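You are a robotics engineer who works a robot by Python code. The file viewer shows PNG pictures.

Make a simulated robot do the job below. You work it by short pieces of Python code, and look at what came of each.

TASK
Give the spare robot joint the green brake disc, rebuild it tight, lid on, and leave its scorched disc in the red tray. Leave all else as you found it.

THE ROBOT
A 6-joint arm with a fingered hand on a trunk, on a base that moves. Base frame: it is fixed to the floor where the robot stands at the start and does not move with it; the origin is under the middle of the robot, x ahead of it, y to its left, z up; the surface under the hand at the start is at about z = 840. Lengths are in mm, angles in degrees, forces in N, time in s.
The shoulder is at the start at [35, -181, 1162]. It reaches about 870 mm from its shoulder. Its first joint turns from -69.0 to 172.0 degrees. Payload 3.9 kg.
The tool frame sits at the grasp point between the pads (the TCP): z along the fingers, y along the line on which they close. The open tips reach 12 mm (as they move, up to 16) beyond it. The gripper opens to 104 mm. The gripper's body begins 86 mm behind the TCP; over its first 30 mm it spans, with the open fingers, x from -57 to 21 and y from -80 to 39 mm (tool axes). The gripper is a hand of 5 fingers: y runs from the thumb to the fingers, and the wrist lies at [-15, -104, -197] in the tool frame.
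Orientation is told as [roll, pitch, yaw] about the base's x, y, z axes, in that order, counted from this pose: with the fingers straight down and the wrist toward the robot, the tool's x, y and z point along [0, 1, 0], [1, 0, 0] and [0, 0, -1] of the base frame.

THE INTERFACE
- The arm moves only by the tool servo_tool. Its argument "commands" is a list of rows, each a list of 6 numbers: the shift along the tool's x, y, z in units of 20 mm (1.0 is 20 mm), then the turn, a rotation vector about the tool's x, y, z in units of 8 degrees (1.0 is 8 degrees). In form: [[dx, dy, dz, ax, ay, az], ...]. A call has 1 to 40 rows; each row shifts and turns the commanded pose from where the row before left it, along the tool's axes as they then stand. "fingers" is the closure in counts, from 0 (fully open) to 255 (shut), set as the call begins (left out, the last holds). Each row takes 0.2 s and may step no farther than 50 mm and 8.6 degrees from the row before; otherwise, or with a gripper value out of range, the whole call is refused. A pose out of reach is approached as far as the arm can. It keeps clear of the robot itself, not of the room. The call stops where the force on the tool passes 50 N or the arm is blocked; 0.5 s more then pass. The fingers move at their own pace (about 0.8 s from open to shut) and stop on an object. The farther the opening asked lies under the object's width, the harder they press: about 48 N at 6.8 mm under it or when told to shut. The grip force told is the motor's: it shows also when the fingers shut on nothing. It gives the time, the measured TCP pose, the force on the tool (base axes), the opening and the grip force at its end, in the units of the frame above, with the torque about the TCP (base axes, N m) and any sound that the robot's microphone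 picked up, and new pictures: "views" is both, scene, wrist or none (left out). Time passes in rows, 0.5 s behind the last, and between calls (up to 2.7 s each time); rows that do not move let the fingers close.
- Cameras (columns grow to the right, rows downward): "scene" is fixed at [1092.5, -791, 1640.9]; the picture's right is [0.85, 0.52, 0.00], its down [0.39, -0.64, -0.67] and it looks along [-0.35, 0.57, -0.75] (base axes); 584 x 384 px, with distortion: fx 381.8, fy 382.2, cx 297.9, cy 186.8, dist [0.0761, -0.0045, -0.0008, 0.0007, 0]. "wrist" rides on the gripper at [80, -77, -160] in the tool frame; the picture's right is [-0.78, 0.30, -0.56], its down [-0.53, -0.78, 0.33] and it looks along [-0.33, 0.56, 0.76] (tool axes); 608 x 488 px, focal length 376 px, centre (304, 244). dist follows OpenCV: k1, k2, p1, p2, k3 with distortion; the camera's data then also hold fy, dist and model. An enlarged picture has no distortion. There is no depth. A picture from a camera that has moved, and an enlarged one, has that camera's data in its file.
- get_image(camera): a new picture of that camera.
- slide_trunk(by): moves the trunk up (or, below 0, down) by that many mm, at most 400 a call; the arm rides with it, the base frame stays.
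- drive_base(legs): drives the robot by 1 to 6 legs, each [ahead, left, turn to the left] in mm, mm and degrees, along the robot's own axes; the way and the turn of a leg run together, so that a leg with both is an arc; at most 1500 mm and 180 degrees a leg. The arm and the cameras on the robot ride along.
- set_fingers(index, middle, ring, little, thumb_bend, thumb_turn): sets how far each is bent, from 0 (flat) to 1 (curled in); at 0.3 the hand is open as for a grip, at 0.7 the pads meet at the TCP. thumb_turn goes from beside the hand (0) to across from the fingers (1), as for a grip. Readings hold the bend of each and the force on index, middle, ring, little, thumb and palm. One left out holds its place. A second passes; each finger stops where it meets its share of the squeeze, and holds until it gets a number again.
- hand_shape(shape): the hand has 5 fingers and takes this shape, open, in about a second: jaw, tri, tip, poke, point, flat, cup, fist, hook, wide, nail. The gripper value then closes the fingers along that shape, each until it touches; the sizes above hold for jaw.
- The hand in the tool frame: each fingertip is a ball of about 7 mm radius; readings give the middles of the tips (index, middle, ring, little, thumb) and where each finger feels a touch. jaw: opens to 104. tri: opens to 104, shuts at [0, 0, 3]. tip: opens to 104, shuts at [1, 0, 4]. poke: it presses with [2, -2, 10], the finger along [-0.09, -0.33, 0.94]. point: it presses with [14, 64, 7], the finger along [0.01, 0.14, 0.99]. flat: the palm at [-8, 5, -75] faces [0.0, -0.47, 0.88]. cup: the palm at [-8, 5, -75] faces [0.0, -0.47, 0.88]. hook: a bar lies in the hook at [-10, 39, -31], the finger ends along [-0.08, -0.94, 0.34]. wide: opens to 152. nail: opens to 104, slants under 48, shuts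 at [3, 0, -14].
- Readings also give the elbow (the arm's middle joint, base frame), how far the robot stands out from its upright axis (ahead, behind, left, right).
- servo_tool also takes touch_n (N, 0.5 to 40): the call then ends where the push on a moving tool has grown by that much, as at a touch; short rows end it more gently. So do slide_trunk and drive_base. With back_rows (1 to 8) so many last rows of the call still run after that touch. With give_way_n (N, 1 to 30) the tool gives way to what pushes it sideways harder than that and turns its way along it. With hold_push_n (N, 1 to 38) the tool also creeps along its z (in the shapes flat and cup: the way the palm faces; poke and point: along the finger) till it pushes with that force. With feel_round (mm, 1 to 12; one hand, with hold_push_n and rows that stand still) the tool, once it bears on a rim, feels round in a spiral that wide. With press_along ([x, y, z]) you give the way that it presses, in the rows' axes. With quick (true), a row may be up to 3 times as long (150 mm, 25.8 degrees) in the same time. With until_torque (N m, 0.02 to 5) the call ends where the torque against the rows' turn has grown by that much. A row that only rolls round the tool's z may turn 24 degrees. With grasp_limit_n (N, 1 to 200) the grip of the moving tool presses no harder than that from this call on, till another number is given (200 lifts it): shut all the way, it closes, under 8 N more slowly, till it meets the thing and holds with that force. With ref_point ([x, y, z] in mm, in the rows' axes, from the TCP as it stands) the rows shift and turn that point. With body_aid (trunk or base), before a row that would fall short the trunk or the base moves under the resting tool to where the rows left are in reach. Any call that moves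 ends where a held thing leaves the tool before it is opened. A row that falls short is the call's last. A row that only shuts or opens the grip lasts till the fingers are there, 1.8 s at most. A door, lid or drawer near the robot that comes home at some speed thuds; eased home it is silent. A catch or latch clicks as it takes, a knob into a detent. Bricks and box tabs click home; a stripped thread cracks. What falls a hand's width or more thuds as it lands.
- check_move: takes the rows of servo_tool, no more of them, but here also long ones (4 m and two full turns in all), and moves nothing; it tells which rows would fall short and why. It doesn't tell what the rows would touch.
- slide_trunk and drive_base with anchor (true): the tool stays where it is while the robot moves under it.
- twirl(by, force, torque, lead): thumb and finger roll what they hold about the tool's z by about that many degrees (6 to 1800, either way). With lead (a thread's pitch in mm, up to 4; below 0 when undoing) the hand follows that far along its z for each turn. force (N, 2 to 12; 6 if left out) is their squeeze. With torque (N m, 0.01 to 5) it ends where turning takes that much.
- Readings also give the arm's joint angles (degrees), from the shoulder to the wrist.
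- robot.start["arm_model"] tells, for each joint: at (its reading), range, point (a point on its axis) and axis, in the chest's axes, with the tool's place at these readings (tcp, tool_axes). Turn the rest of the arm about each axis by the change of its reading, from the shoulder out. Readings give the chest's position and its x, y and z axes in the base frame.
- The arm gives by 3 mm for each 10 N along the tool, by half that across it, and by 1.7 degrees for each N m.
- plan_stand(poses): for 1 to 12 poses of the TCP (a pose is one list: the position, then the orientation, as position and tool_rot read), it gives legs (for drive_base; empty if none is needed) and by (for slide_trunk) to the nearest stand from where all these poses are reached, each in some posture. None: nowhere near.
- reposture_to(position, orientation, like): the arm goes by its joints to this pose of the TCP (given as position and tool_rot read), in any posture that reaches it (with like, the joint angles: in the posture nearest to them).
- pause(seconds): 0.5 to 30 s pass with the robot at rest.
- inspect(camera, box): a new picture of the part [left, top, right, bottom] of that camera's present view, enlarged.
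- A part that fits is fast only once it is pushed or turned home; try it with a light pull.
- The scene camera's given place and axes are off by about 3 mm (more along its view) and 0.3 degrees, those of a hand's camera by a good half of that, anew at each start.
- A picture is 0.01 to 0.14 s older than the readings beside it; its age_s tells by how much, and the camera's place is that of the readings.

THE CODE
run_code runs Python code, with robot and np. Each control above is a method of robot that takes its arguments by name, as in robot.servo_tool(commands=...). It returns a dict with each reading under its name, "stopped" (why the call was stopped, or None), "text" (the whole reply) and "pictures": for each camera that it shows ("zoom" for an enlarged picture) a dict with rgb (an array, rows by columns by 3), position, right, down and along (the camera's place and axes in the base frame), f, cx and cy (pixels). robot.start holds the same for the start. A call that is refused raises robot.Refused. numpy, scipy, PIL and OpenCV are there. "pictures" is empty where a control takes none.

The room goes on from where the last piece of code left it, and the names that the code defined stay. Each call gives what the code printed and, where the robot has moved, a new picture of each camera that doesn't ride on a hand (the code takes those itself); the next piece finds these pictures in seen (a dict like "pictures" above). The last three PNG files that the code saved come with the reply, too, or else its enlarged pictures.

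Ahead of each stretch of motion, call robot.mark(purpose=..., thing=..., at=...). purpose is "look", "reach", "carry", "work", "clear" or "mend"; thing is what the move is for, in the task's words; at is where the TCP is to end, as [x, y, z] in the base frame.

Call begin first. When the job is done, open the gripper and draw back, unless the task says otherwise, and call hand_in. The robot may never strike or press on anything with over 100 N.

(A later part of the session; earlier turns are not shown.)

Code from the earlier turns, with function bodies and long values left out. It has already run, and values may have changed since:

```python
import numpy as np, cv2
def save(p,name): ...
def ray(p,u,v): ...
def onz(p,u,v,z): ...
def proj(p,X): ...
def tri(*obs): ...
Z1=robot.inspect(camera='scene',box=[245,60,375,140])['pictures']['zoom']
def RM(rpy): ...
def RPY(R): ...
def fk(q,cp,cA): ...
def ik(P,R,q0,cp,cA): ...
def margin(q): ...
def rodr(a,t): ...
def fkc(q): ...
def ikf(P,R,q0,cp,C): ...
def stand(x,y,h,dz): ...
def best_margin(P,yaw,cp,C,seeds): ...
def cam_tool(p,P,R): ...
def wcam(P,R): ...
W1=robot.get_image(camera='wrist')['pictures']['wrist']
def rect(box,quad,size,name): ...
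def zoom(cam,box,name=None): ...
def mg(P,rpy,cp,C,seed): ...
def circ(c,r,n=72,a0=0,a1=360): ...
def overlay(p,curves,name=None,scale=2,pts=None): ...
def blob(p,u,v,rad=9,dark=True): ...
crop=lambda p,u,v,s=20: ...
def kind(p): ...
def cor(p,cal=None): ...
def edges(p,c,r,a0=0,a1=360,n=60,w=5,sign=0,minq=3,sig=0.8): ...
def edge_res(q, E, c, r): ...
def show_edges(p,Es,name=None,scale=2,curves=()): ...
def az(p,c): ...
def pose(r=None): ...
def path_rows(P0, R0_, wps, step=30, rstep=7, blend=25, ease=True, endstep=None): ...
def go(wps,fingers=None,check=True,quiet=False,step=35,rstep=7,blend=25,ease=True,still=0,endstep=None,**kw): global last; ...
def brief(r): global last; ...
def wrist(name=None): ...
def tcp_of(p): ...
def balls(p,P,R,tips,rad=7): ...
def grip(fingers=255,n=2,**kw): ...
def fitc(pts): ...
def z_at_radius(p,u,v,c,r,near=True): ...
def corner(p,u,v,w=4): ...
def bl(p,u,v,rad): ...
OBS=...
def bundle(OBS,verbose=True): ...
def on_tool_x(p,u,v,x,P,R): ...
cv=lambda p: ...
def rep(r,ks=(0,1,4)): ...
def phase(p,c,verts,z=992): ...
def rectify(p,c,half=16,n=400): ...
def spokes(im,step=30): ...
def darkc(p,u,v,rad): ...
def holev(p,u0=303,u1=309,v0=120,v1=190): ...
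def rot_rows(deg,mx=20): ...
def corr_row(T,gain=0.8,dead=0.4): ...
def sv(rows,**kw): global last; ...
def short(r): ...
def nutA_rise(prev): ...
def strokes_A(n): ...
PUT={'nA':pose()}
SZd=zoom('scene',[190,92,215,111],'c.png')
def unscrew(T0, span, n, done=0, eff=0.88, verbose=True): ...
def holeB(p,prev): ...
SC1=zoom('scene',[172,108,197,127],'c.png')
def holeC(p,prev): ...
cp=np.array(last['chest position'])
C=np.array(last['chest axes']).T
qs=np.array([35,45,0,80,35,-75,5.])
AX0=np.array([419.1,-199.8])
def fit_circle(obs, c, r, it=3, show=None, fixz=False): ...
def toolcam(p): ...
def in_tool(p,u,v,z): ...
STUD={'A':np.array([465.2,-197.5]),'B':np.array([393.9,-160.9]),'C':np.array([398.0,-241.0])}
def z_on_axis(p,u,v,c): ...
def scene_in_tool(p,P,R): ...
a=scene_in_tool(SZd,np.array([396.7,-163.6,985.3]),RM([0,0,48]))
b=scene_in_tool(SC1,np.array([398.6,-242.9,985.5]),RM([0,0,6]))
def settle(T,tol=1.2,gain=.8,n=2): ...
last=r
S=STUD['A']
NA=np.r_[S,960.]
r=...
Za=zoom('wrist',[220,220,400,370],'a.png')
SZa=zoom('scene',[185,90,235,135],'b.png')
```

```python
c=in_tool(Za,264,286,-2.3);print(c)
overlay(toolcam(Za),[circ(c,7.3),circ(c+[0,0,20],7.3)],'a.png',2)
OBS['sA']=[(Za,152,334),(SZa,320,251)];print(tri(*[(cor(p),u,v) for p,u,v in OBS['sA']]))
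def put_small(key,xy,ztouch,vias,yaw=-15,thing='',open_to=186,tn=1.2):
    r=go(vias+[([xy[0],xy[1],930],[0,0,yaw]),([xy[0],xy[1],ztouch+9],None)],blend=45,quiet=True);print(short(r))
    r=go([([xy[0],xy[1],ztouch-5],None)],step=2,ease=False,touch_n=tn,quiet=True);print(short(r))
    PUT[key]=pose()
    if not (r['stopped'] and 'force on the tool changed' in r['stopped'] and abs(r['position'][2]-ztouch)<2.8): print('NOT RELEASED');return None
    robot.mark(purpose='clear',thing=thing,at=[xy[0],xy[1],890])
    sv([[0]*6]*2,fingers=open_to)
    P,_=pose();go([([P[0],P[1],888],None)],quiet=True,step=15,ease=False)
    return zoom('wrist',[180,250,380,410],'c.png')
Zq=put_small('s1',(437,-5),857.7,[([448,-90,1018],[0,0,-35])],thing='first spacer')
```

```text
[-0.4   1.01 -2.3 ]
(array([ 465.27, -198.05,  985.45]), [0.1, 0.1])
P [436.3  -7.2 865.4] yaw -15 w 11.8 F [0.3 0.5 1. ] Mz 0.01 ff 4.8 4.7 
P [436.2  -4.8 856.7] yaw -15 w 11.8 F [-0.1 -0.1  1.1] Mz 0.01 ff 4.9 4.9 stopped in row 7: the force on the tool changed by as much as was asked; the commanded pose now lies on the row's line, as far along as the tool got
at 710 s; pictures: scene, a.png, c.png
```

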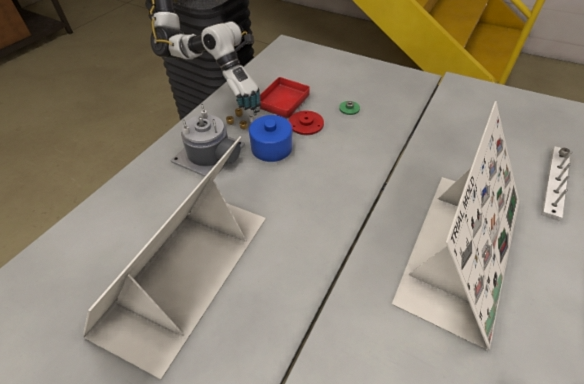

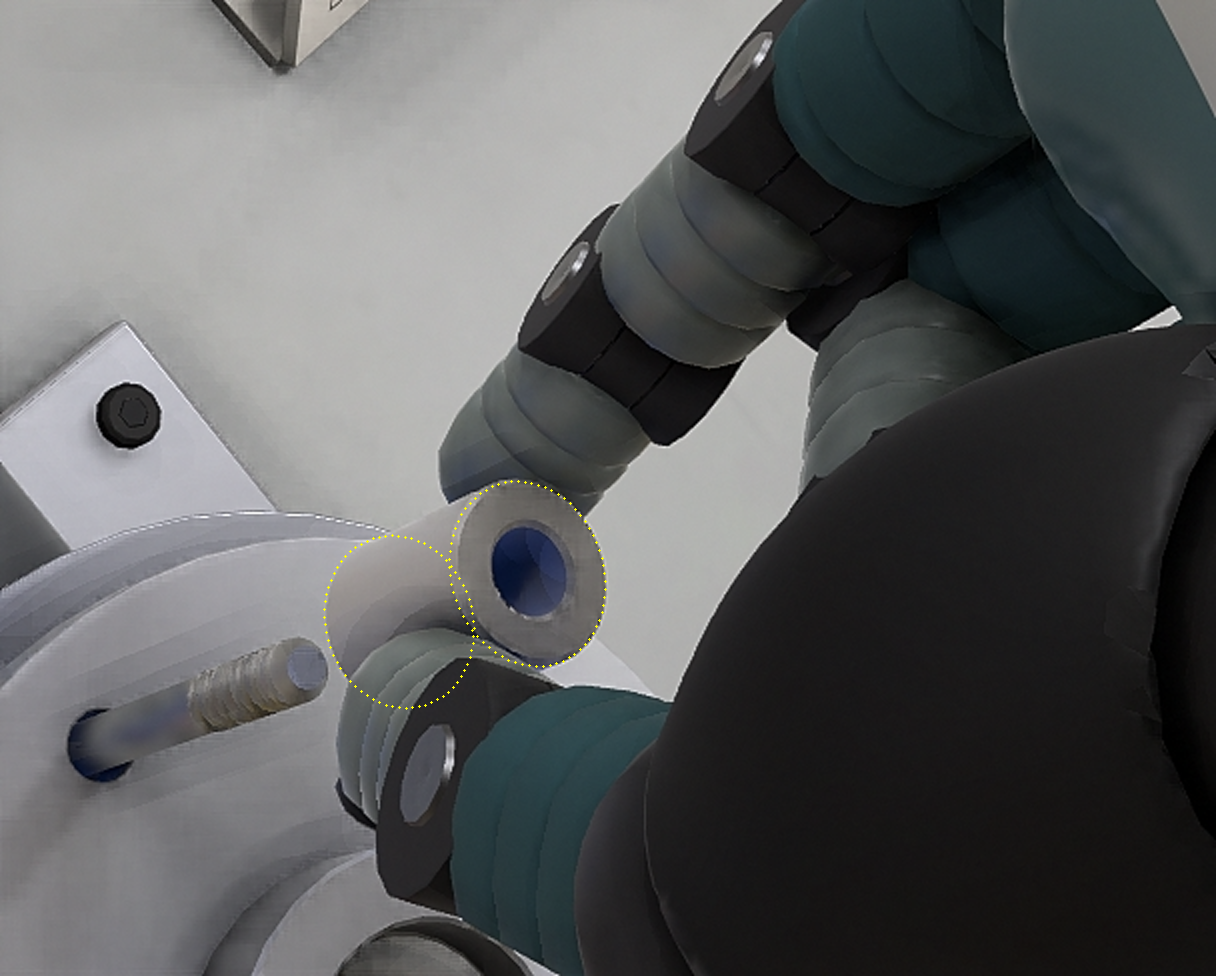

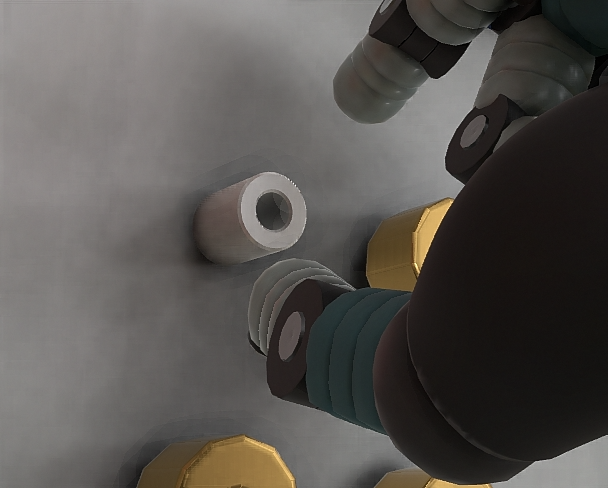

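```python
SPPOS={'1':onz(cor(Zq),274,211,859.3)[:2]};print(SPPOS)
def take_spacer(n,yaw,thing,dest):
    global NA
    S=STUD[n];NA=np.r_[S,960.]
    robot.mark(purpose='reach',thing=thing,at=[float(S[0]),float(S[1]),958])
    P,_=pose()
    r=go([([max(P[0],405),P[1]-25,1005],None),([S[0]+3,S[1]+5,1025],[0,0,yaw]),([S[0],S[1],1005],None),([S[0],S[1],968],None)],fingers=186,blend=25,quiet=True);print(short(r))
    r=go([([S[0],S[1],958.5],None)],step=3,ease=False,touch_n=2,quiet=True,still=1);print(short(r))
    if r['stopped']: return False
    settle([S[0],S[1],958]);rep(last,(0,4))
    r=sv([[0]*6]*5,fingers=230,grasp_limit_n=6);print(short(r))
    if not(min(r['finger forces'][0],r['finger forces'][4])>2 and abs(r['ft_force'][2])<4): return False
    zg=r['position'][2]
    robot.mark(purpose='carry',thing=thing,at=[dest[0],dest[1],858])
    r=sv([[0,0,-0.15,0,0,0]]*2+[[0,0,-0.3,0,0,0]]*9);print(short(r))
    if r['stopped'] or r['finger forces'][0]<2: return False
    return zg
zg=take_spacer('B',0,'second spacer',(437,38))
Za=zoom('wrist',[220,220,400,370]);c=in_tool(Za,264,286,-2.3);overlay(toolcam(Za),[circ(c,7.3),circ(c+[0,0,20],7.3)],'a.png',1)
if zg: Zq=put_small('s2',(437,38),zg-100.5,[([415,-70,1015],[0,0,-10])],thing='second spacer')
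```

```text
{'1': array([439.2,  -4.5])}
P [ 393.3 -161.4  969. ] yaw 0 w 29.1 F [-0.4  1.1  0.4] Mz -0.02 ff 0.0 0.0 
P [ 394.4 -161.   958.5] yaw 0 w 29.1 F [-0.2  0.2  0.2] Mz 0.03 ff 0.1 0.1 
P [ 394.4 -161.   958.5] nut [ 0.1 -0.5 -1.5] w 29.1 Ft [ 0.2 -0.2 -0.2] M [ 0.01 -0.03 -0.03] 
     f0[ 0.4 20.8  3.6] r21.3 az1 z954.9 f4[  0.4 -21.6   3.2] r21.1 az179 z955.3 
    ff [0.1, 0.5, 0.1, 0.0, 0.1, 0.0] [None, [-3.0, 1.3, -27.1], None, None, None]
P [ 394.6 -160.9  958.6] yaw 0 w 11.8 F [ 0.5 -1.4 -0.2] Mz 0.00 ff 2.8 2.3 
P [ 393.4 -162.3 1017.7] yaw 0 w 11.8 F [-0.1  0.   0. ] Mz 0.00 ff 2.6 2.4 
P [438.   39.6 868.8] yaw -15 w 11.4 F [-0.4  0.2  0.3] Mz -0.03 ff 4.8 4.7 
P [438.   38.  856.7] yaw -15 w 11.4 F [ 0.  -0.1 -0.2] Mz -0.04 ff 4.9 4.8 stopped in row 7: the force on the tool changed by as much as was asked; the commanded pose now lies on the row's line, as far along as the tool got
at 726 s; pictures: scene, a.png, c.png
```

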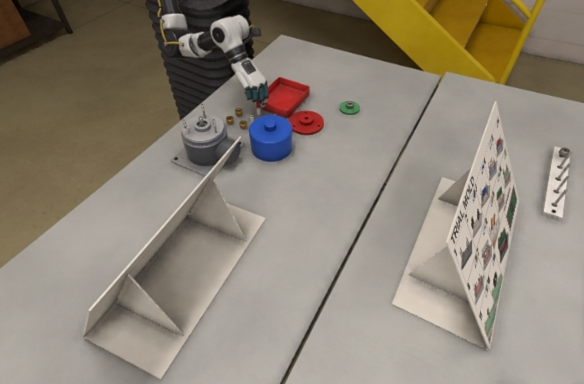

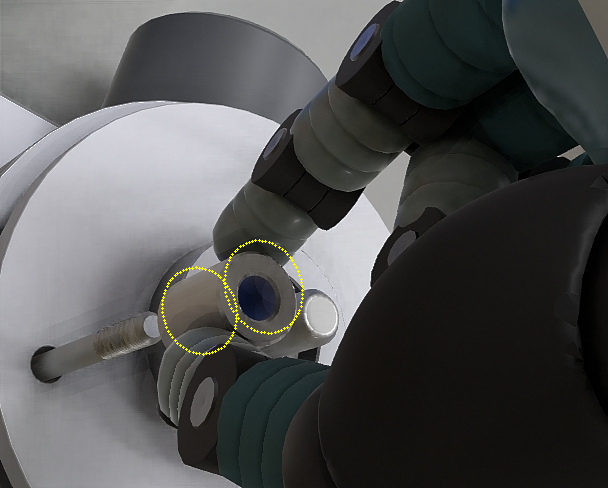

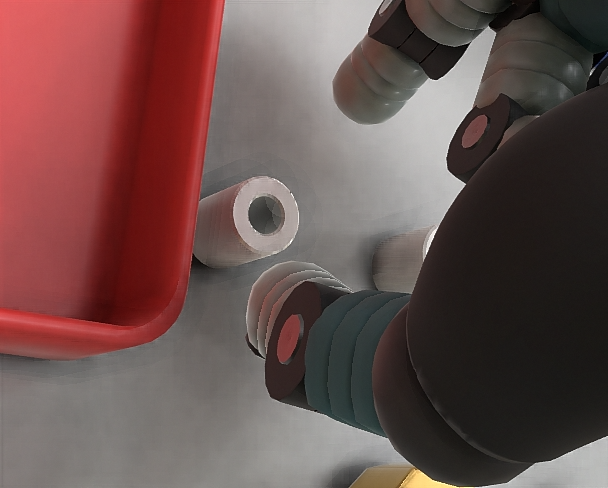

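```python
SPPOS['2']=onz(cor(Zq),266,215,859.3)[:2];print(SPPOS)
zg=take_spacer('C',-30,'third spacer',(385,38))
Za=zoom('wrist',[220,220,400,370],'a.png')
if zg: Zq=put_small('s3',(385,38),zg-101,[([408,-150,1020],None),([405,-40,1005],[0,0,-15])],thing='third spacer')
SS=zoom('scene',[175,100,235,150],'b.png')
```

```text
{'1': array([439.2,  -4.5]), '2': array([435.87,  37.88])}
P [ 399.1 -240.8  966.3] yaw -30 w 29.0 F [ 0.3 -0.1 -0.2] Mz 0.00 ff 0.1 0.1 
P [ 397.1 -241.4  960.6] yaw -30 w 29.0 F [ 0.6 -0.9  0.2] Mz -0.03 ff 0.1 0.0 
P [ 397.5 -241.9  957.5] nut [ 1.02 -0.02 -2.5 ] w 29.0 Ft [0.44 0.55 0.8 ] M [ 0.01 -0.03 -0.04] 
     f0[ 0.1 20.9  4. ] r21.0 az-33 z953.6 f4[  0.6 -22.2   3.1] r22.2 az151 z954.3 
    ff [0.1, 0.1, 0.1, 0.0, 0.0, 0.0] None
P [ 397.4 -242.4  957.5] yaw -30 w 12.5 F [ 1.8  0.2 -0.2] Mz -0.02 ff 5.6 4.0 
P [ 398.1 -239.7 1018.5] yaw -30 w 10.1 F [ 0.4 -0.3  0. ] Mz 0.00 ff 3.0 3.0 
P [382.7  35.1 868.1] yaw -15 w 9.6 F [-0.2  0.3  0.4] Mz -0.03 ff 4.8 4.8 
P [386.6  38.  857.3] yaw -15 w 9.2 F [ 0.3 -0.5  0. ] Mz -0.01 ff 3.5 3.6 stopped in row 7: the force on the tool changed by as much as was asked; the commanded pose now lies on the row's line, as far along as the tool got
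at 744 s; pictures: scene, a.png, c.png, b.png
```

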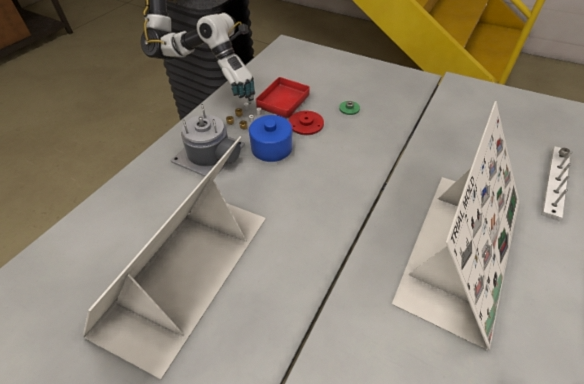

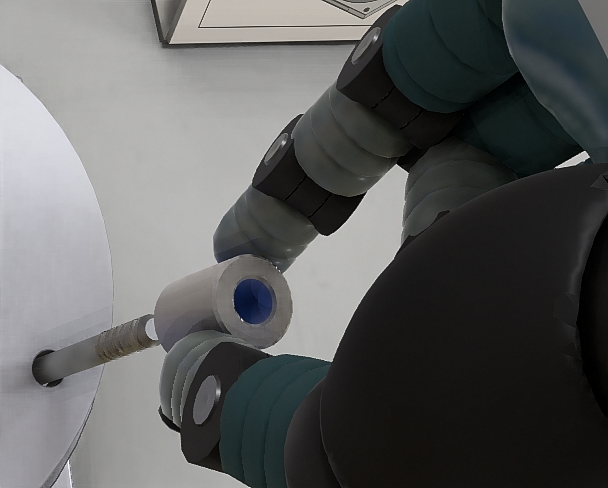

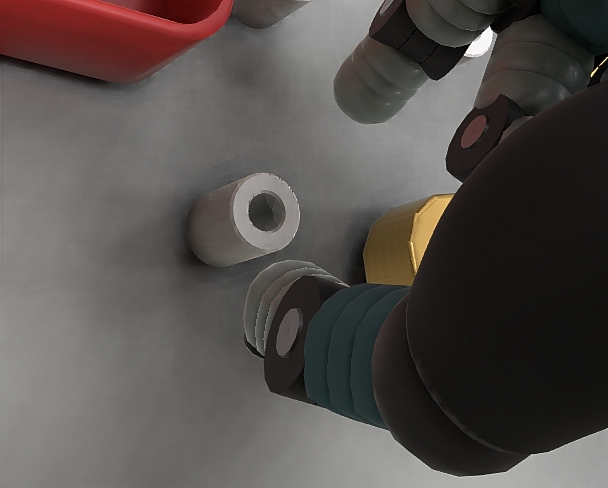

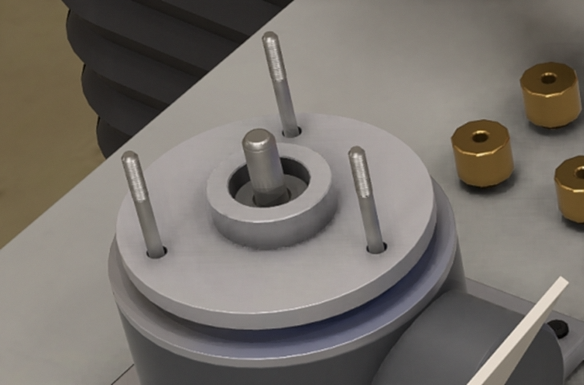

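```python
SPPOS['3']=onz(cor(Zq),267,212,859.3)[:2];print(SPPOS)
print('tray',[tri((cor(W1),*a),(cor(Z1),*b)) for a,b in [((177.5,252),(155,89)),((224,171),(291,130)),((288,306),(48,186))]])
for yaw in (-33,-15,0,15): print(yaw,[mg([325,130,z],[0,0,yaw],cp,C,qs)[0] for z in (860,900,950)],[mg([400,40,z],[0,0,yaw],cp,C,qs)[0] for z in (960,1000)])
robot.mark(purpose='reach',thing='grey plate',at=[419.3,-199.7,953])
r=go([([400,20,960],None)],quiet=True)
r=robot.hand_shape(shape='tri');last=r
r=go([([410,-60,1020],None),([419.3,-199.7,1025],[0,0,-33]),([419.3,-199.7,1000],None),([419.3,-199.7,972],None)],fingers=118,blend=30,quiet=True,still=1);print(short(r))
NA=np.array([419.3,-199.7,953.])
ZG0=zoom('wrist',[140,190,420,460],'c.png')
r=go([([419.3,-199.7,960],None),([419.3,-199.7,949],None)],step=2.5,ease=False,touch_n=1.5,quiet=True);print(short(r));rep(r)
ZR=zoom('wrist',[160,200,400,440],'a.png');SZR=zoom('scene',[172,92,232,142],'b.png')
```

```text
{'1': array([439.2,  -4.5]), '2': array([435.87,  37.88]), '3': array([383.48,  38.38])}
tray [(array([398.55, 219.47, 867.98]), [3.9, 3.9]), (array([528.74, 221.1 , 875.2 ]), [0.1, 0.1]), (array([407.77,  62.99, 873.57]), [1.0, 1.0])]
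-33 [23, 15, 6] [13, 6]
-15 [20, 16, 7] [19, 13]
0 [18, 14, 10] [25, 20]
15 [19, 15, 10] [30, 25]
P [ 417.3 -199.5  972.2] yaw -33 w 56.6 F [-1.5 -0.2 -1.1] Mz 0.00 ff 0.0 0.1 
P [ 421.3 -199.   952.5] yaw -33 w 56.0 F [ 0.3 -0.2  0.5] Mz -0.02 ff 0.0 0.0 stopped in row 10: the force on the tool changed by as much as was asked; the commanded pose now lies on the row's line, as far along as the tool got
P [ 421.3 -199.   952.5] nut [-1.67 -1.3  -0.51] w 56.0 Ft [-0.    0.36 -0.5 ] M [-0.   -0.02  0.02] 
     f0[ 9.8 34.9  3.9] r38.0 az-15 z948.8 f1[-8.5 35.3  3.6] r37.3 az-43 z949.1 f4[  0.1 -35.9   2.7] r34.6 az144 z949.6 
    ff [0.0, 0.2, 0.0, 0.0, 0.0, 0.0] None
at 752 s; pictures: scene, c.png, a.png, b.png
```

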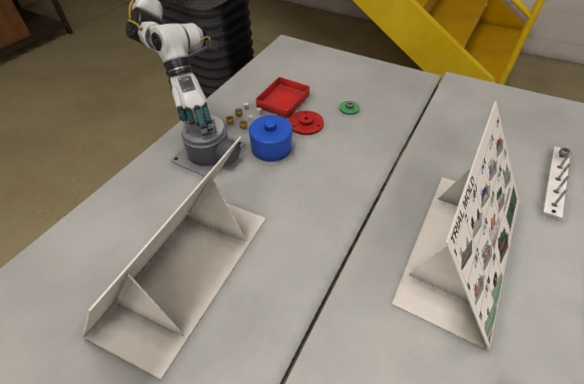

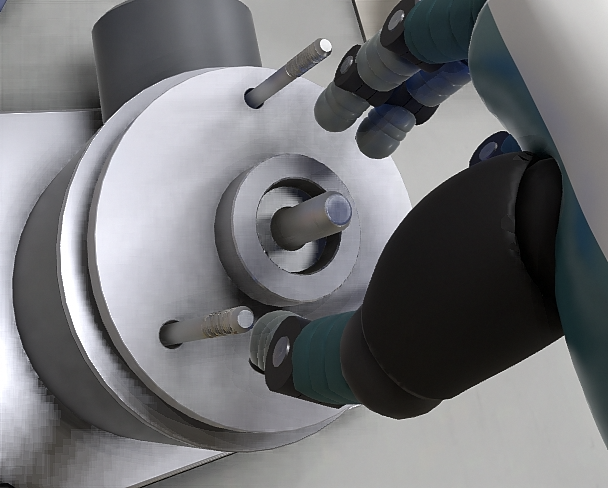

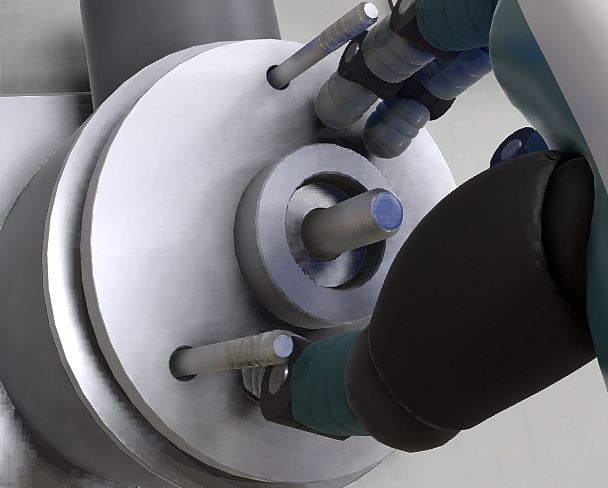

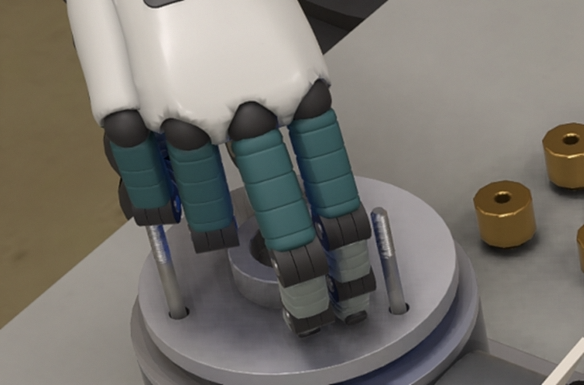

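```python
r=sv([[-0.06,-0.04,-0.01,0,0,0]]+[[0]*6]*3,fingers=154,grasp_limit_n=7);rep(r)
r=sv([[0]*6]*2,fingers=178,grasp_limit_n=20);rep(r)
GREYGRIP=pose();ZGg=zoom('wrist',[160,200,400,440],'c.png')
if r['finger forces'][4]>8 and abs(r['ft_force'][2])<6:
    robot.mark(purpose='carry',thing='grey plate',at=[325,130,861])
    r=sv([[0,0,-0.1,0,0,0]]*2+[[0,0,-0.2,0,0,0]]*4);print(short(r))
    if r['ft_force'][2]>-8 and not r['stopped']:
        r=sv([[0,0,-0.25,0,0,0]]*10+[[0]*6]*2);print(short(r),r['mean force']);rep(r)
ZR=zoom('wrist',[160,200,400,440],'a.png');SZR=zoom('scene',[172,85,232,142],'b.png')
```

```text
P [ 418.4 -199.   954. ] nut [-0.1   1.13  1.01] w 40.8 Ft [ 0.06 -0.41  0.04] M [ 0.03 -0.02  0.01] 
     f0[ 8.7 27.2  4.2] r27.5 az-14 z950.0 f1[-9.1 26.8  4.1] r27.2 az-52 z950.1 f4[  0.3 -28.3   3.1] r29.4 az147 z950.7 
    ff [2.5, 2.4, 0.1, 0.1, 5.4, 0.0] [[6.4, 22.1, 4.0], [-6.5, 22.0, 3.7], None, None, [0.1, -23.1, 2.8]]
P [ 418.8 -198.9  954.3] nut [-0.41  0.84  1.31] w 35.7 Ft [ 0.24  0.08 -0.06] M [-0.03 -0.01  0.01] 
     f0[ 9.  24.4  4.3] r25.4 az-11 z950.2 f1[-9.5 26.5  4.1] r27.2 az-52 z950.4 f4[ -0.2 -27.4   2.7] r28.2 az147 z951.4 
    ff [10.0, 9.0, 0.0, 0.1, 17.9, 0.1] [[7.3, 22.3, 4.5], [-8.1, 20.9, 4.4], None, None, [-0.5, -22.8, 3.1]]
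P [ 419.5 -200.3  974. ] yaw -33 w 34.5 F [ 0.2 -0.6 -2.9] Mz 0.00 ff 9.7 18.1 
P [ 417.8 -199.9 1024.2] yaw -33 w 34.6 F [-0.8 -0.4 -1.8] Mz 0.00 ff 10.0 18.2  [-0.16, 0.72, -2.24]
P [ 417.8 -199.9 1024.2] nut [ 0.85  0.66 71.21] w 34.6 Ft [ 0.52 -0.54  2.24] M [-0.    0.01  0.  ] 
     f0[ 9.  25.4  3.8] r25.6 az-14 z1020.6 f1[-9.2 25.4  3.5] r26.3 az-55 z1020.9 f4[ -0.2 -27.4   2.7] r28.6 az150 z1021.3 
    ff [10.0, 8.7, 0.0, 0.1, 18.2, 0.0] [[7.4, 21.5, 4.3], [-7.0, 21.1, 4.0], None, None, [0.7, -22.6, 2.7]]
at 758 s; pictures: scene, c.png, a.png, b.png
```

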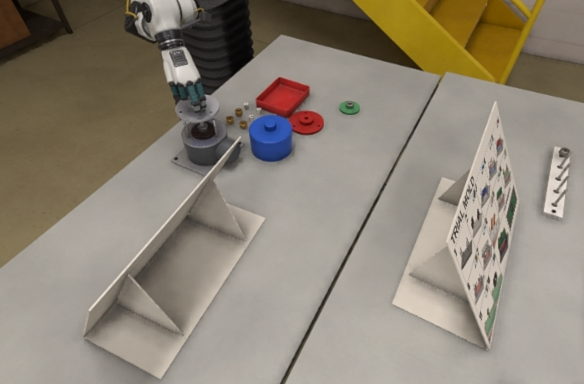

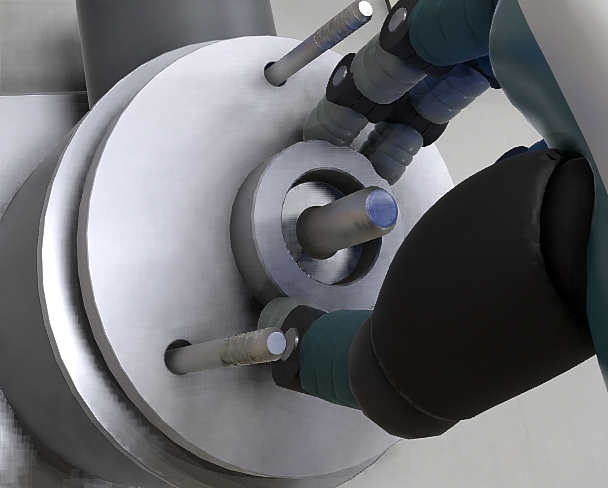

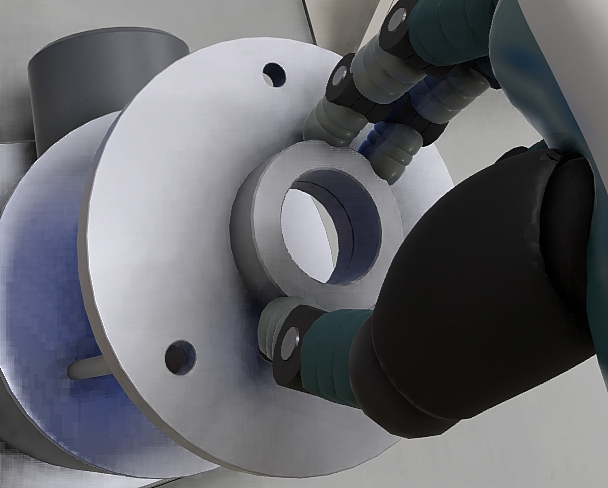

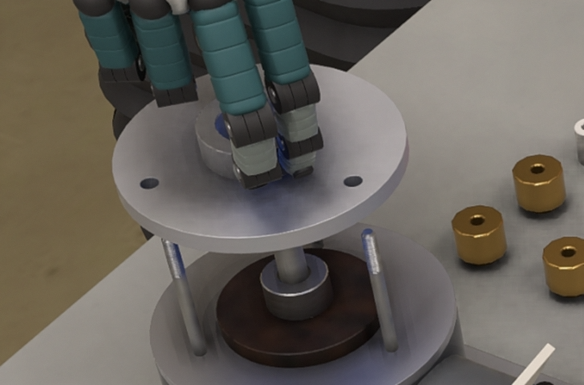

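```python
GREYHELD=ZR
r=go([([415,-80,1020],[0,0,-25]),([375,70,945],[0,0,-18]),([325,130,910],None),([325,130,872],None)],blend=45,step=28,quiet=True);print(short(r))
r=go([([325,130,854],None)],step=2.5,ease=False,touch_n=2.5,quiet=True);print(short(r))
r=robot.pause(seconds=0.5);last=r;print(r['mean force'])
if r['mean force'][2]<-1:
    r=sv([[0,0,0.05,0,0,0]]+[[0]*6]*2);print(short(r),r['mean force'])
PUT['grey']=pose()
ZR=zoom('wrist',[160,200,400,440],'a.png');SS=zoom('scene',[175,100,235,150],'b.png');SZR=zoom('scene',[205,60,295,130],'c.png')
```

```text
P [325.8 131.2 873.5] yaw -18 w 34.5 F [-0.4 -0.6 -2.7] Mz 0.00 ff 9.9 18.4 
P [324.8 129.4 861.7] yaw -18 w 34.5 F [ 0.2  0.5 -1.5] Mz -0.03 ff 12.2 19.3 stopped in row 7: the force on the tool changed by as much as was asked; the commanded pose now lies on the row's line, as far along as the tool got
[0.29, 0.02, -1.5]
P [326.  130.4 861.1] yaw -18 w 34.5 F [-1.7 -1.1  2.6] Mz 0.04 ff 11.8 19.9  [-0.27, -0.02, -0.76]
at 766 s; pictures: scene, a.png, b.png, c.png
```

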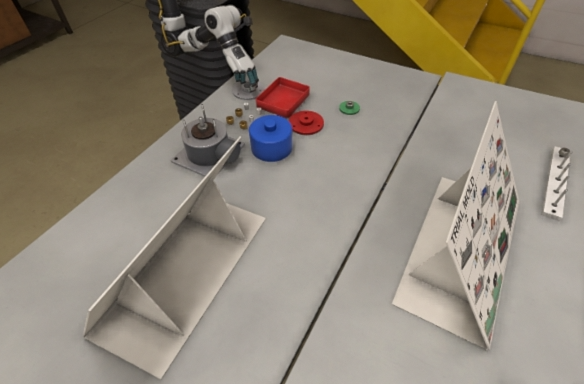

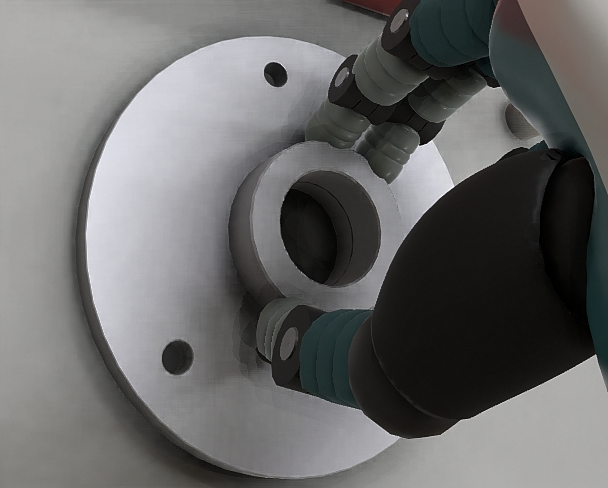

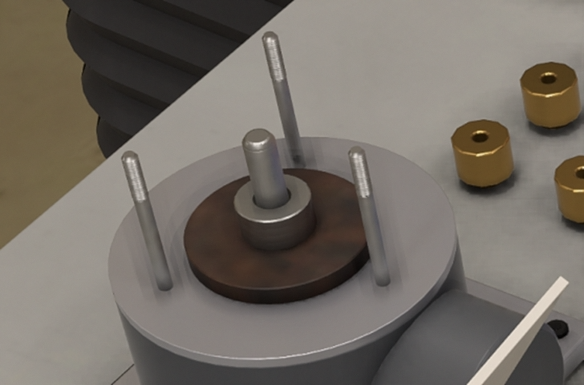

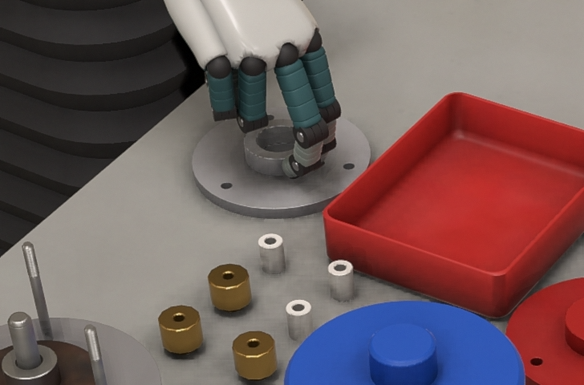

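```python
robot.mark(purpose='clear',thing='grey plate',at=[325,130,900])
r=sv([[0]*6]*2,fingers=118)
P,_=pose();r=go([([P[0],P[1],893],None)],quiet=True,step=15,ease=False)
ZGT=zoom('wrist',[140,200,380,440],'a.png')
print('hub top',z_on_axis(SS,272,200,AX0),np.linalg.norm(onz(cor(SS),233,203,946)-onz(cor(SS),311,197,946)))
print('disc top',z_on_axis(SS,277,229,AX0),np.linalg.norm(onz(cor(SS),183,237,932)-onz(cor(SS),369,220,932)))
print('body top',z_on_axis(SS,382,283,STUD['A']),z_on_axis(SS,165,288,STUD['C']))
print('hub foot',z_at_radius(SS,280,250,AX0,14),'disc edge top',z_at_radius(SS,285,290,AX0,35),'bottom',z_at_radius(SS,287,303,AX0,35))
SG=zoom('scene',[334,95,364,118],'b.png')
```

```text
hub top [ 418.95 -199.98  944.39] 28.283710609328164
disc top [ 418.54 -200.44  930.81] 68.08745935286647
body top [ 464.85 -197.87  923.43] [ 397.92 -241.11  922.79]
hub foot 932.0689299951049 disc edge top 930.438389355797 bottom 924.269871528113
at 769 s; pictures: scene, a.png, b.png
```

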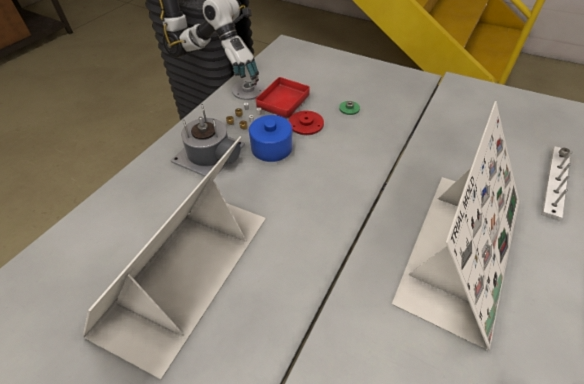

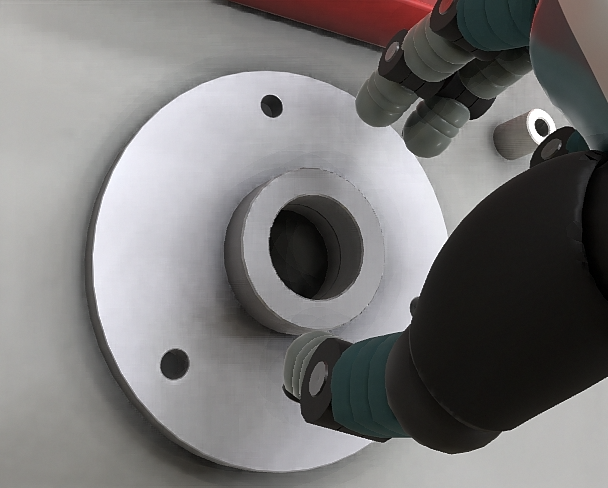

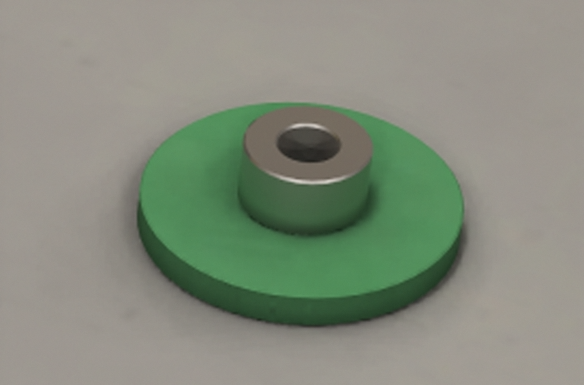

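```python
import inspect as _i
print(pose())
p=robot.get_image(camera='scene')['pictures']['scene']
save(p['rgb'],'s.png') if False else None
from PIL import Image
Image.fromarray(p['rgb']).resize((1168,768),Image.LANCZOS).save('s.png')
w=robot.get_image(camera='wrist')['pictures']['wrist']
Image.fromarray(w['rgb']).save('w.png')
```

```text
(array([326.1, 130. , 889.9]), array([[ 0.32,  0.95, -0.  ],
       [ 0.95, -0.32,  0.01],
       [ 0.01, -0.  , -1.  ]]))
at 769 s; pictures: s.png, w.png
```

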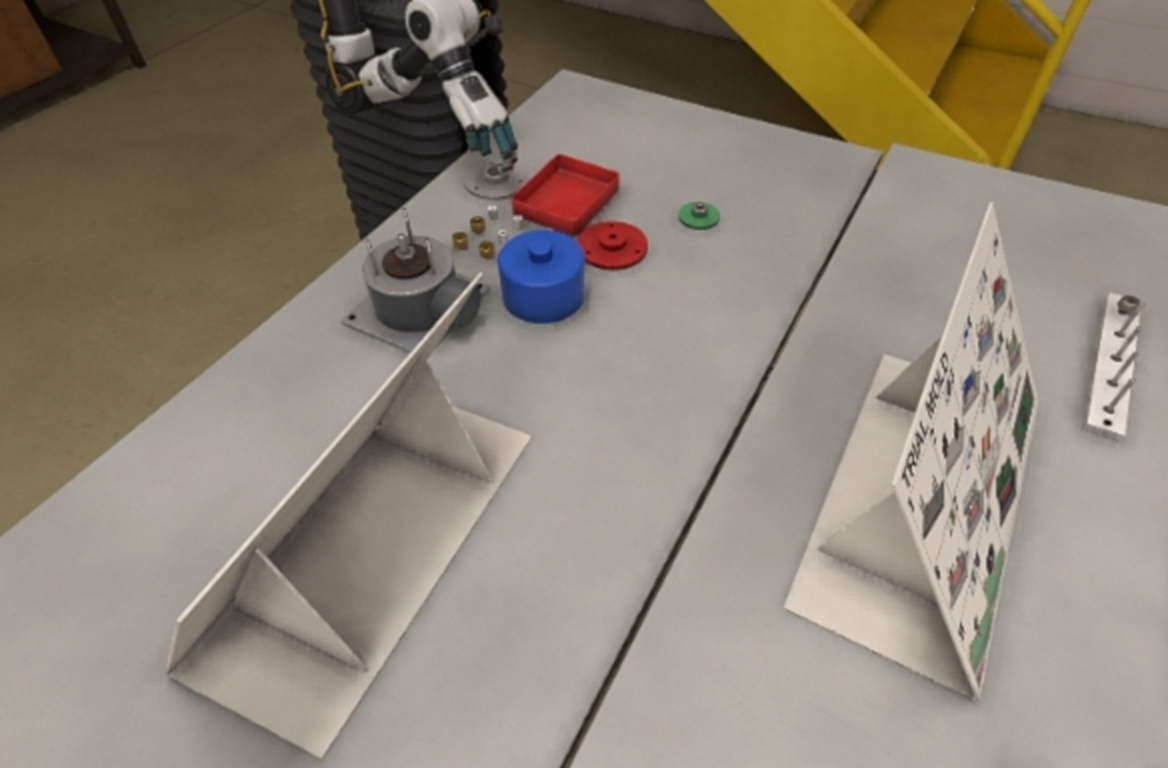

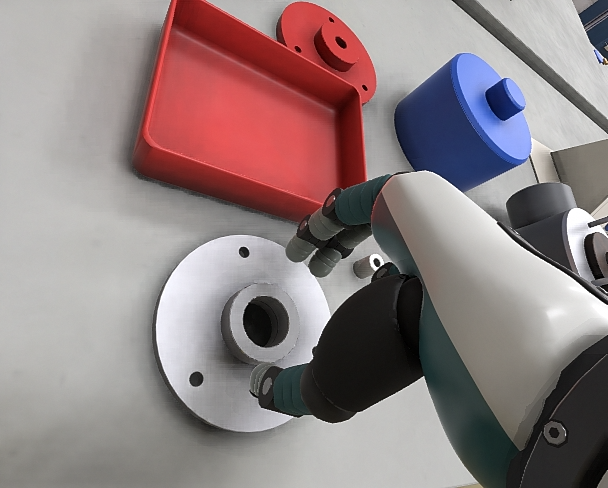

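```python
ZJ=zoom('scene',[172,98,236,146],'a.png')
ZG=zoom('scene',[330,93,370,123],'b.png')
print(last['text'])
```

```text
clock: 769.4
position: [326.1, 130.0, 889.9]
tool_rot: [0.3, 0.2, -18.4]
ft_force: [-0.2, 0.6, -0.4]
moment: [-0.01, 0.01, -0.03]
grip_width: 57.2
grip_force: 0.2
shape: tri
bend: [0.48, 0.48, 0.95, 0.96, 0.48, 1.0]
finger forces: [0.0, 0.0, 0.1, 0.0, 0.0, 0.0]
fingertips: [[9.1, 34.6, 3.7], [-7.8, 34.8, 3.3], [-25.4, -6.5, -55.0], [-35.7, -7.7, -61.3], [0.4, -36.0, 3.3]]
joint angles: [6.9, 10.2, 0.0, 126.6, -2.1, -96.2, 20.1]
elbow: [-24.3, 180.7, 900.7]
joints allow a turn about the tool's z of: [70.0, -110.0]
trunk travel left (down, up): [-330.0, 127.0]
robot x, y, heading: [-101.2, 422.3, 0.7]
stands out: [491.0, 291.0, 284.0, 360.0]
chest position: [-118.6, 417.6, 1226.2]
chest axes: [[0.999, 0.0041, -0.0443], [-0.004, 1.0, 0.0024], [0.0443, -0.0023, 0.999]]
at 769 s; pictures: a.png, b.png
```

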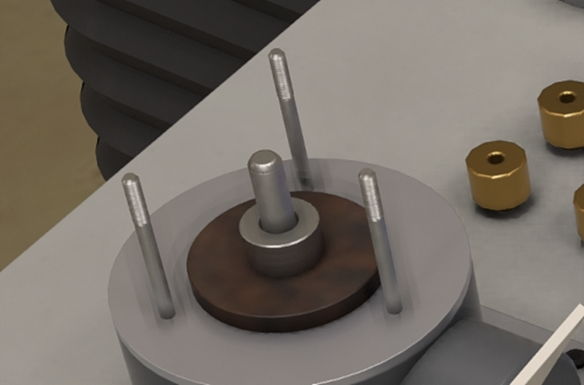

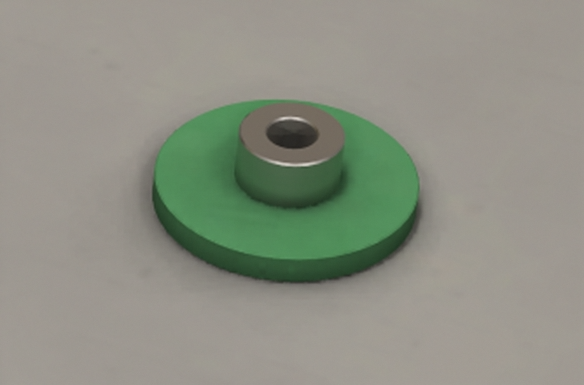

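```python
NA=np.r_[AX0[:2],938.]
print(AX0)
robot.mark(purpose='reach',thing='scorched disc',at=[419.2,-199.8,943.5])
r=go([([335,115,925],None),([408,-60,1012],[0,0,-45]),([419.2,-199.8,1022],[0,0,-81]),([419.2,-199.8,1000],None)],fingers=156,blend=30)
w=wrist('w.png'); z=zoom('scene',[160,70,256,142],'a.png')
rep(r)
```

```text
[ 419.1 -199.8]
None t 773.4 P [420.0, -197.7, 1001.3] [0.1, -0.2, -80.7] F [-0.5, 0.6, -0.3] M [0.01, -0.02, 0.01] w 40.6 g 0.3 ff [0.1, 0.0, 0.1, 0.1, 0.1, 0.1]
    ["joints allow a turn about the tool's z of: [40.0, -100.0]"]
P [ 420.  -197.7 1001.3] nut [-1.34  1.71 63.3 ] w 40.6 Ft [-0.4  -0.67  0.3 ] M [ 0.01  0.02 -0.01] 
     f0[ 8.8 27.4  3.9] r27.4 az-59 z997.5 f1[-9.4 28.1  3.6] r27.4 az-98 z997.8 f4[ -0.6 -28.    2.7] r29.9 az98 z998.5 
    ff [0.1, 0.0, 0.1, 0.1, 0.1, 0.1] None
at 773 s; pictures: scene, w.png, a.png
```

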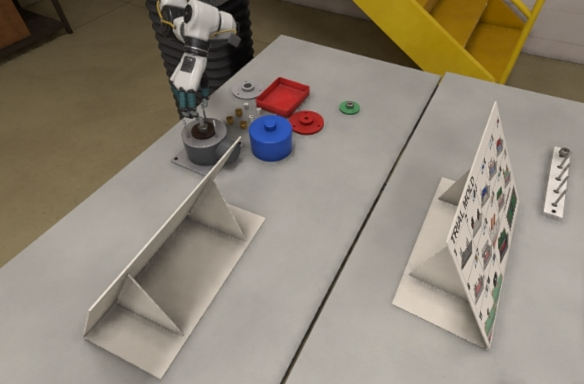

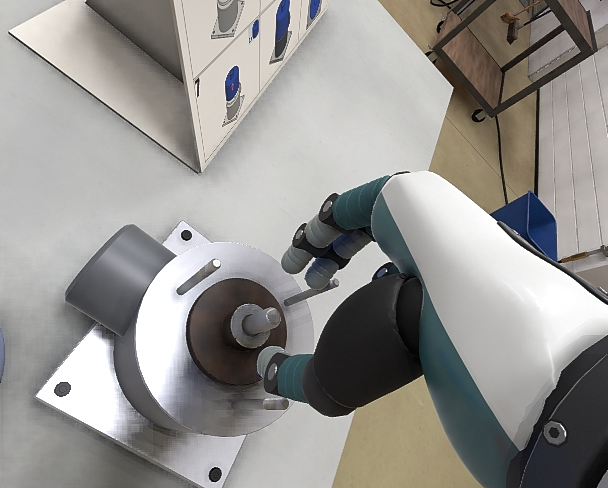

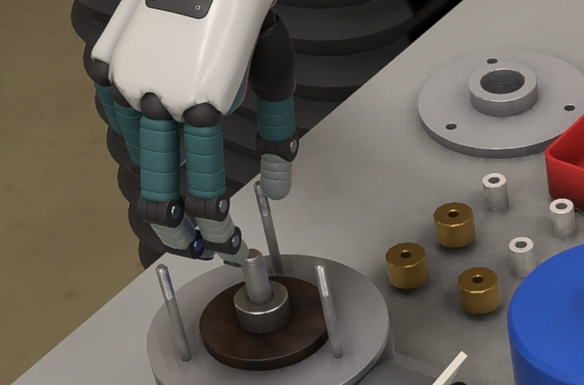

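```python
r=go([([419.2,-199.8,975],None),([419.2,-199.8,944.5],None)],step=5,ease=False,touch_n=1.5,still=1)
rep(r)
w=zoom('wrist',[160,200,400,440],'w.png'); z=zoom('scene',[172,90,236,146],'a.png')
```

```text
None t 776.1 P [420.1, -201.9, 944.2] [0.0, -0.2, -80.7] F [0.7, 0.8, -0.1] M [0.0, -0.01, -0.02] w 40.6 g 0.0 ff [0.0, 0.0, 0.0, 0.1, 0.1, 0.0]
    ["joints allow a turn about the tool's z of: [30.0, -100.0]"]
P [ 420.1 -201.9  944.2] nut [-0.65 -2.26  6.19] w 40.6 Ft [ 0.82 -0.68  0.1 ] M [-0.    0.01  0.02] 
     f0[ 8.8 27.4  3.9] r31.1 az-63 z940.4 f1[-9.2 27.6  4.4] r31.1 az-97 z939.9 f4[ -0.6 -28.    2.7] r25.8 az99 z941.4 
    ff [0.0, 0.0, 0.0, 0.1, 0.1, 0.0] None
at 776 s; pictures: scene, w.png, a.png
```

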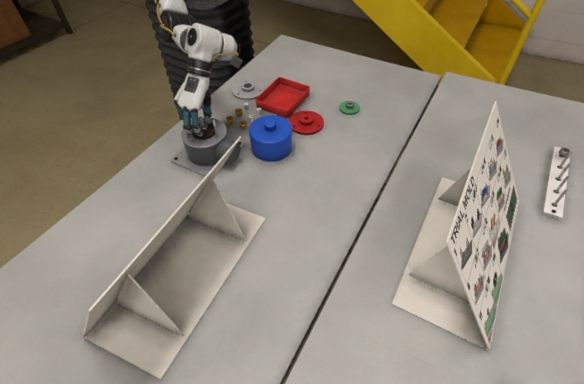

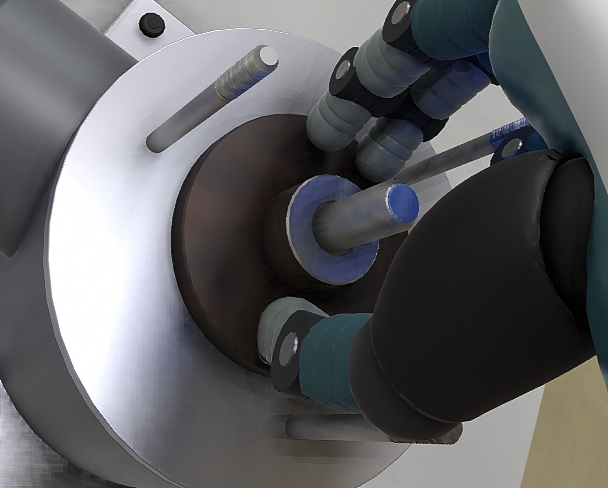

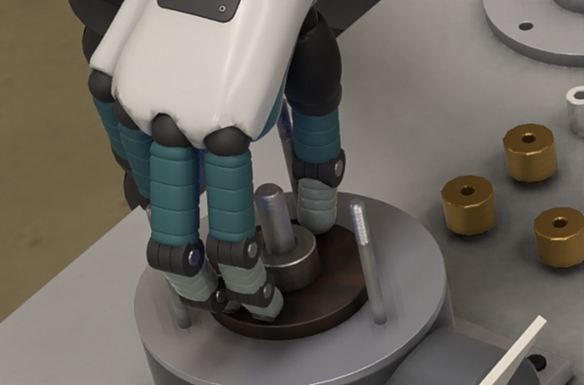

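```python
r=sv([corr_row([419.4,-200.6,943.6],.7,.3)]+[[0]*6]*4,fingers=204,grasp_limit_n=7);rep(r)
if min(r['finger forces'][0]+r['finger forces'][1],r['finger forces'][4])>2 and np.linalg.norm(r['ft_force'])<8:
    r=sv([[0]*6]*2,fingers=222,grasp_limit_n=14);rep(r)
ZDg=zoom('wrist',[160,200,400,440],'w.png'); PDg=pose()
```

```text
P [ 420.3 -201.5  944.2] nut [-0.91 -1.89  6.19] w 21.6 Ft [ 0.05 -0.37 -0.2 ] M [-0.04  0.    0.02] 
     f0[ 7.2 16.6  4.2] r20.2 az-57 z940.1 f1[-8.2 16.2  4.4] r19.5 az-103 z939.9 f4[ -0.1 -20.    2.1] r18.1 az97 z942.0 
    ff [2.9, 1.9, 0.1, 0.0, 4.2, 0.1] [[7.9, 10.8, 4.1], [-6.0, 11.1, 4.2], None, None, [0.5, -13.5, 3.5]]
P [ 420.2 -201.5  944.2] nut [-0.81 -1.88  6.19] w 20.2 Ft [ 0.04  0.35 -0.54] M [-0.05 -0.02 -0.02] 
     f0[ 8.8 16.2  4.2] r20.5 az-53 z940.1 f1[-9.4 15.3  4.1] r19.2 az-107 z940.2 f4[ -0.2 -18.9   2.9] r17.0 az97 z941.2 
    ff [5.1, 4.7, 0.0, 0.0, 9.0, 0.1] [[7.3, 11.2, 3.6], [-6.0, 11.1, 4.2], None, None, [1.5, -13.6, 2.6]]
at 779 s; pictures: scene, w.png
```

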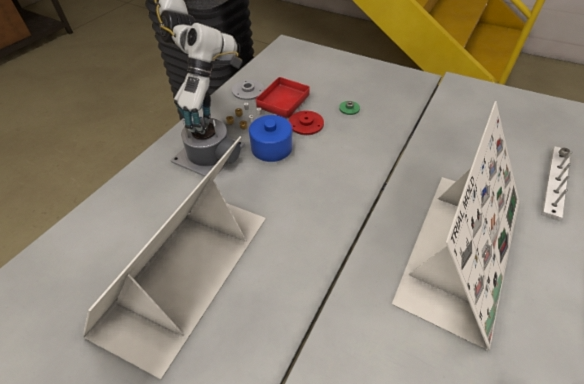

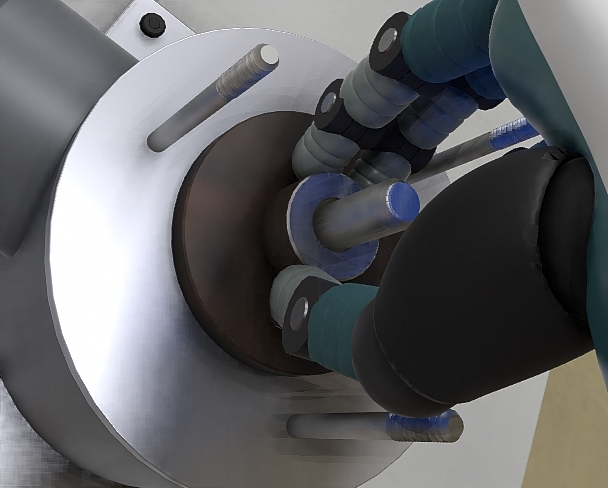

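```python
robot.mark(purpose='carry',thing='scorched disc',at=[463,143,866])
r=sv([[0,0,-0.1,0,0,0]]*2+[[0,0,-0.2,0,0,0]]*3);print(short(r))
if r['finger forces'][4]>4 and np.linalg.norm(r['ft_force'])<6:
    r=go([([420,-200.6,1015],None)],step=7,ease=False,quiet=True);print(short(r))
rep(r)
DHELD=zoom('wrist',[160,200,400,440],'w.png'); z=zoom('scene',[160,70,256,142],'a.png')
```

```text
P [ 418.4 -201.3  962. ] yaw -81 w 19.9 F [ 0.6 -0.4  0.1] Mz -0.01 ff 5.0 9.0 
P [ 421.  -199.8 1014.2] yaw -81 w 19.5 F [-0.5 -0.1 -1.4] Mz -0.02 ff 6.8 11.9 
P [ 421.  -199.8 1014.2] nut [-1.88 -0.57 76.2 ] w 19.5 Ft [-0.51  0.01  1.4 ] M [-0.02 -0.    0.02] 
     f0[ 8.8 16.2  4.2] r19.7 az-48 z1010.1 f1[-10.  15.   4.] r17.3 az-109 z1010.3 f4[ -0.2 -18.9   2.9] r18.7 az94 z1011.2 
    ff [6.8, 5.4, 0.0, 0.1, 11.9, 0.0] [[7.5, 10.3, 3.6], [-6.6, 10.7, 4.1], None, None, [1.2, -14.0, 3.3]]
at 782 s; pictures: scene, w.png, a.png
```

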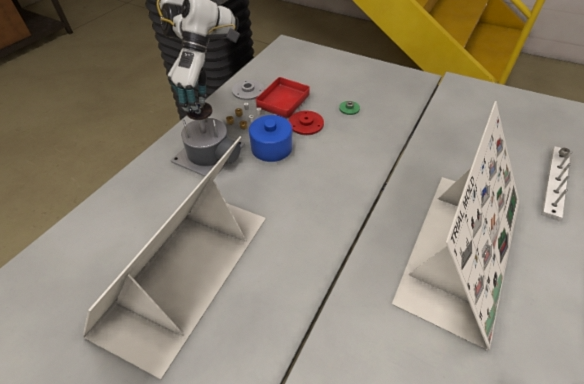

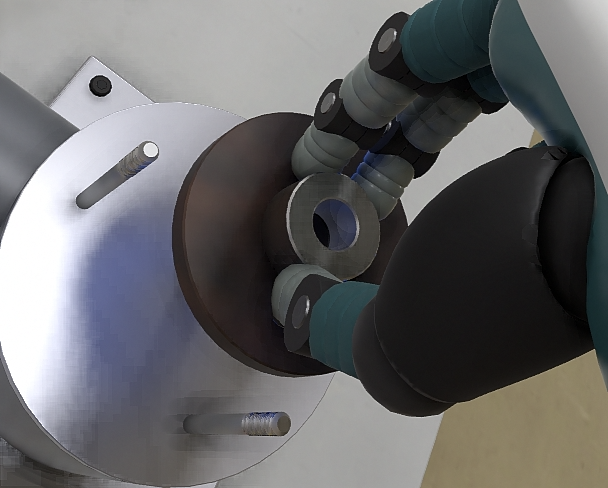

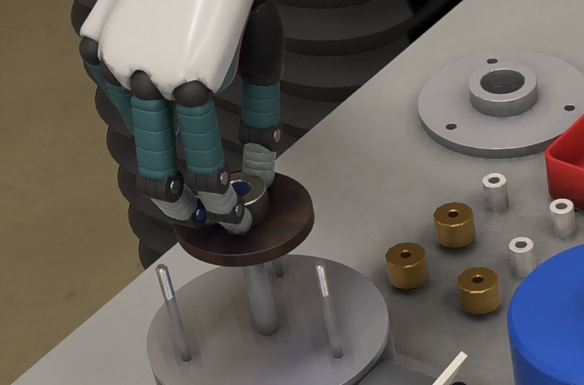

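```python
r=go([([422,-150,1019],[0,0,-72]),([430,-50,1005],[0,0,-45]),([463,143,940],[0,0,-15]),([463,143,875],None)],blend=45,quiet=True);print(short(r))
w=wrist('w.png')
r=go([([463,143,858],None)],step=2,ease=False,touch_n=1.8,quiet=True);print(short(r))
z=zoom('scene',[245,62,325,122],'a.png')
```

```text
P [462.5 145.5 874.3] yaw -15 w 18.4 F [-0.1 -0.3 -0.3] Mz 0.04 ff 9.3 11.7 
P [463.  141.2 866.2] yaw -15 w 18.3 F [-0.5 -0.8  0.5] Mz -0.01 ff 9.8 12.0 stopped in row 8: the force on the tool changed by as much as was asked; the commanded pose now lies on the row's line, as far along as the tool got
at 787 s; pictures: scene, w.png, a.png
```

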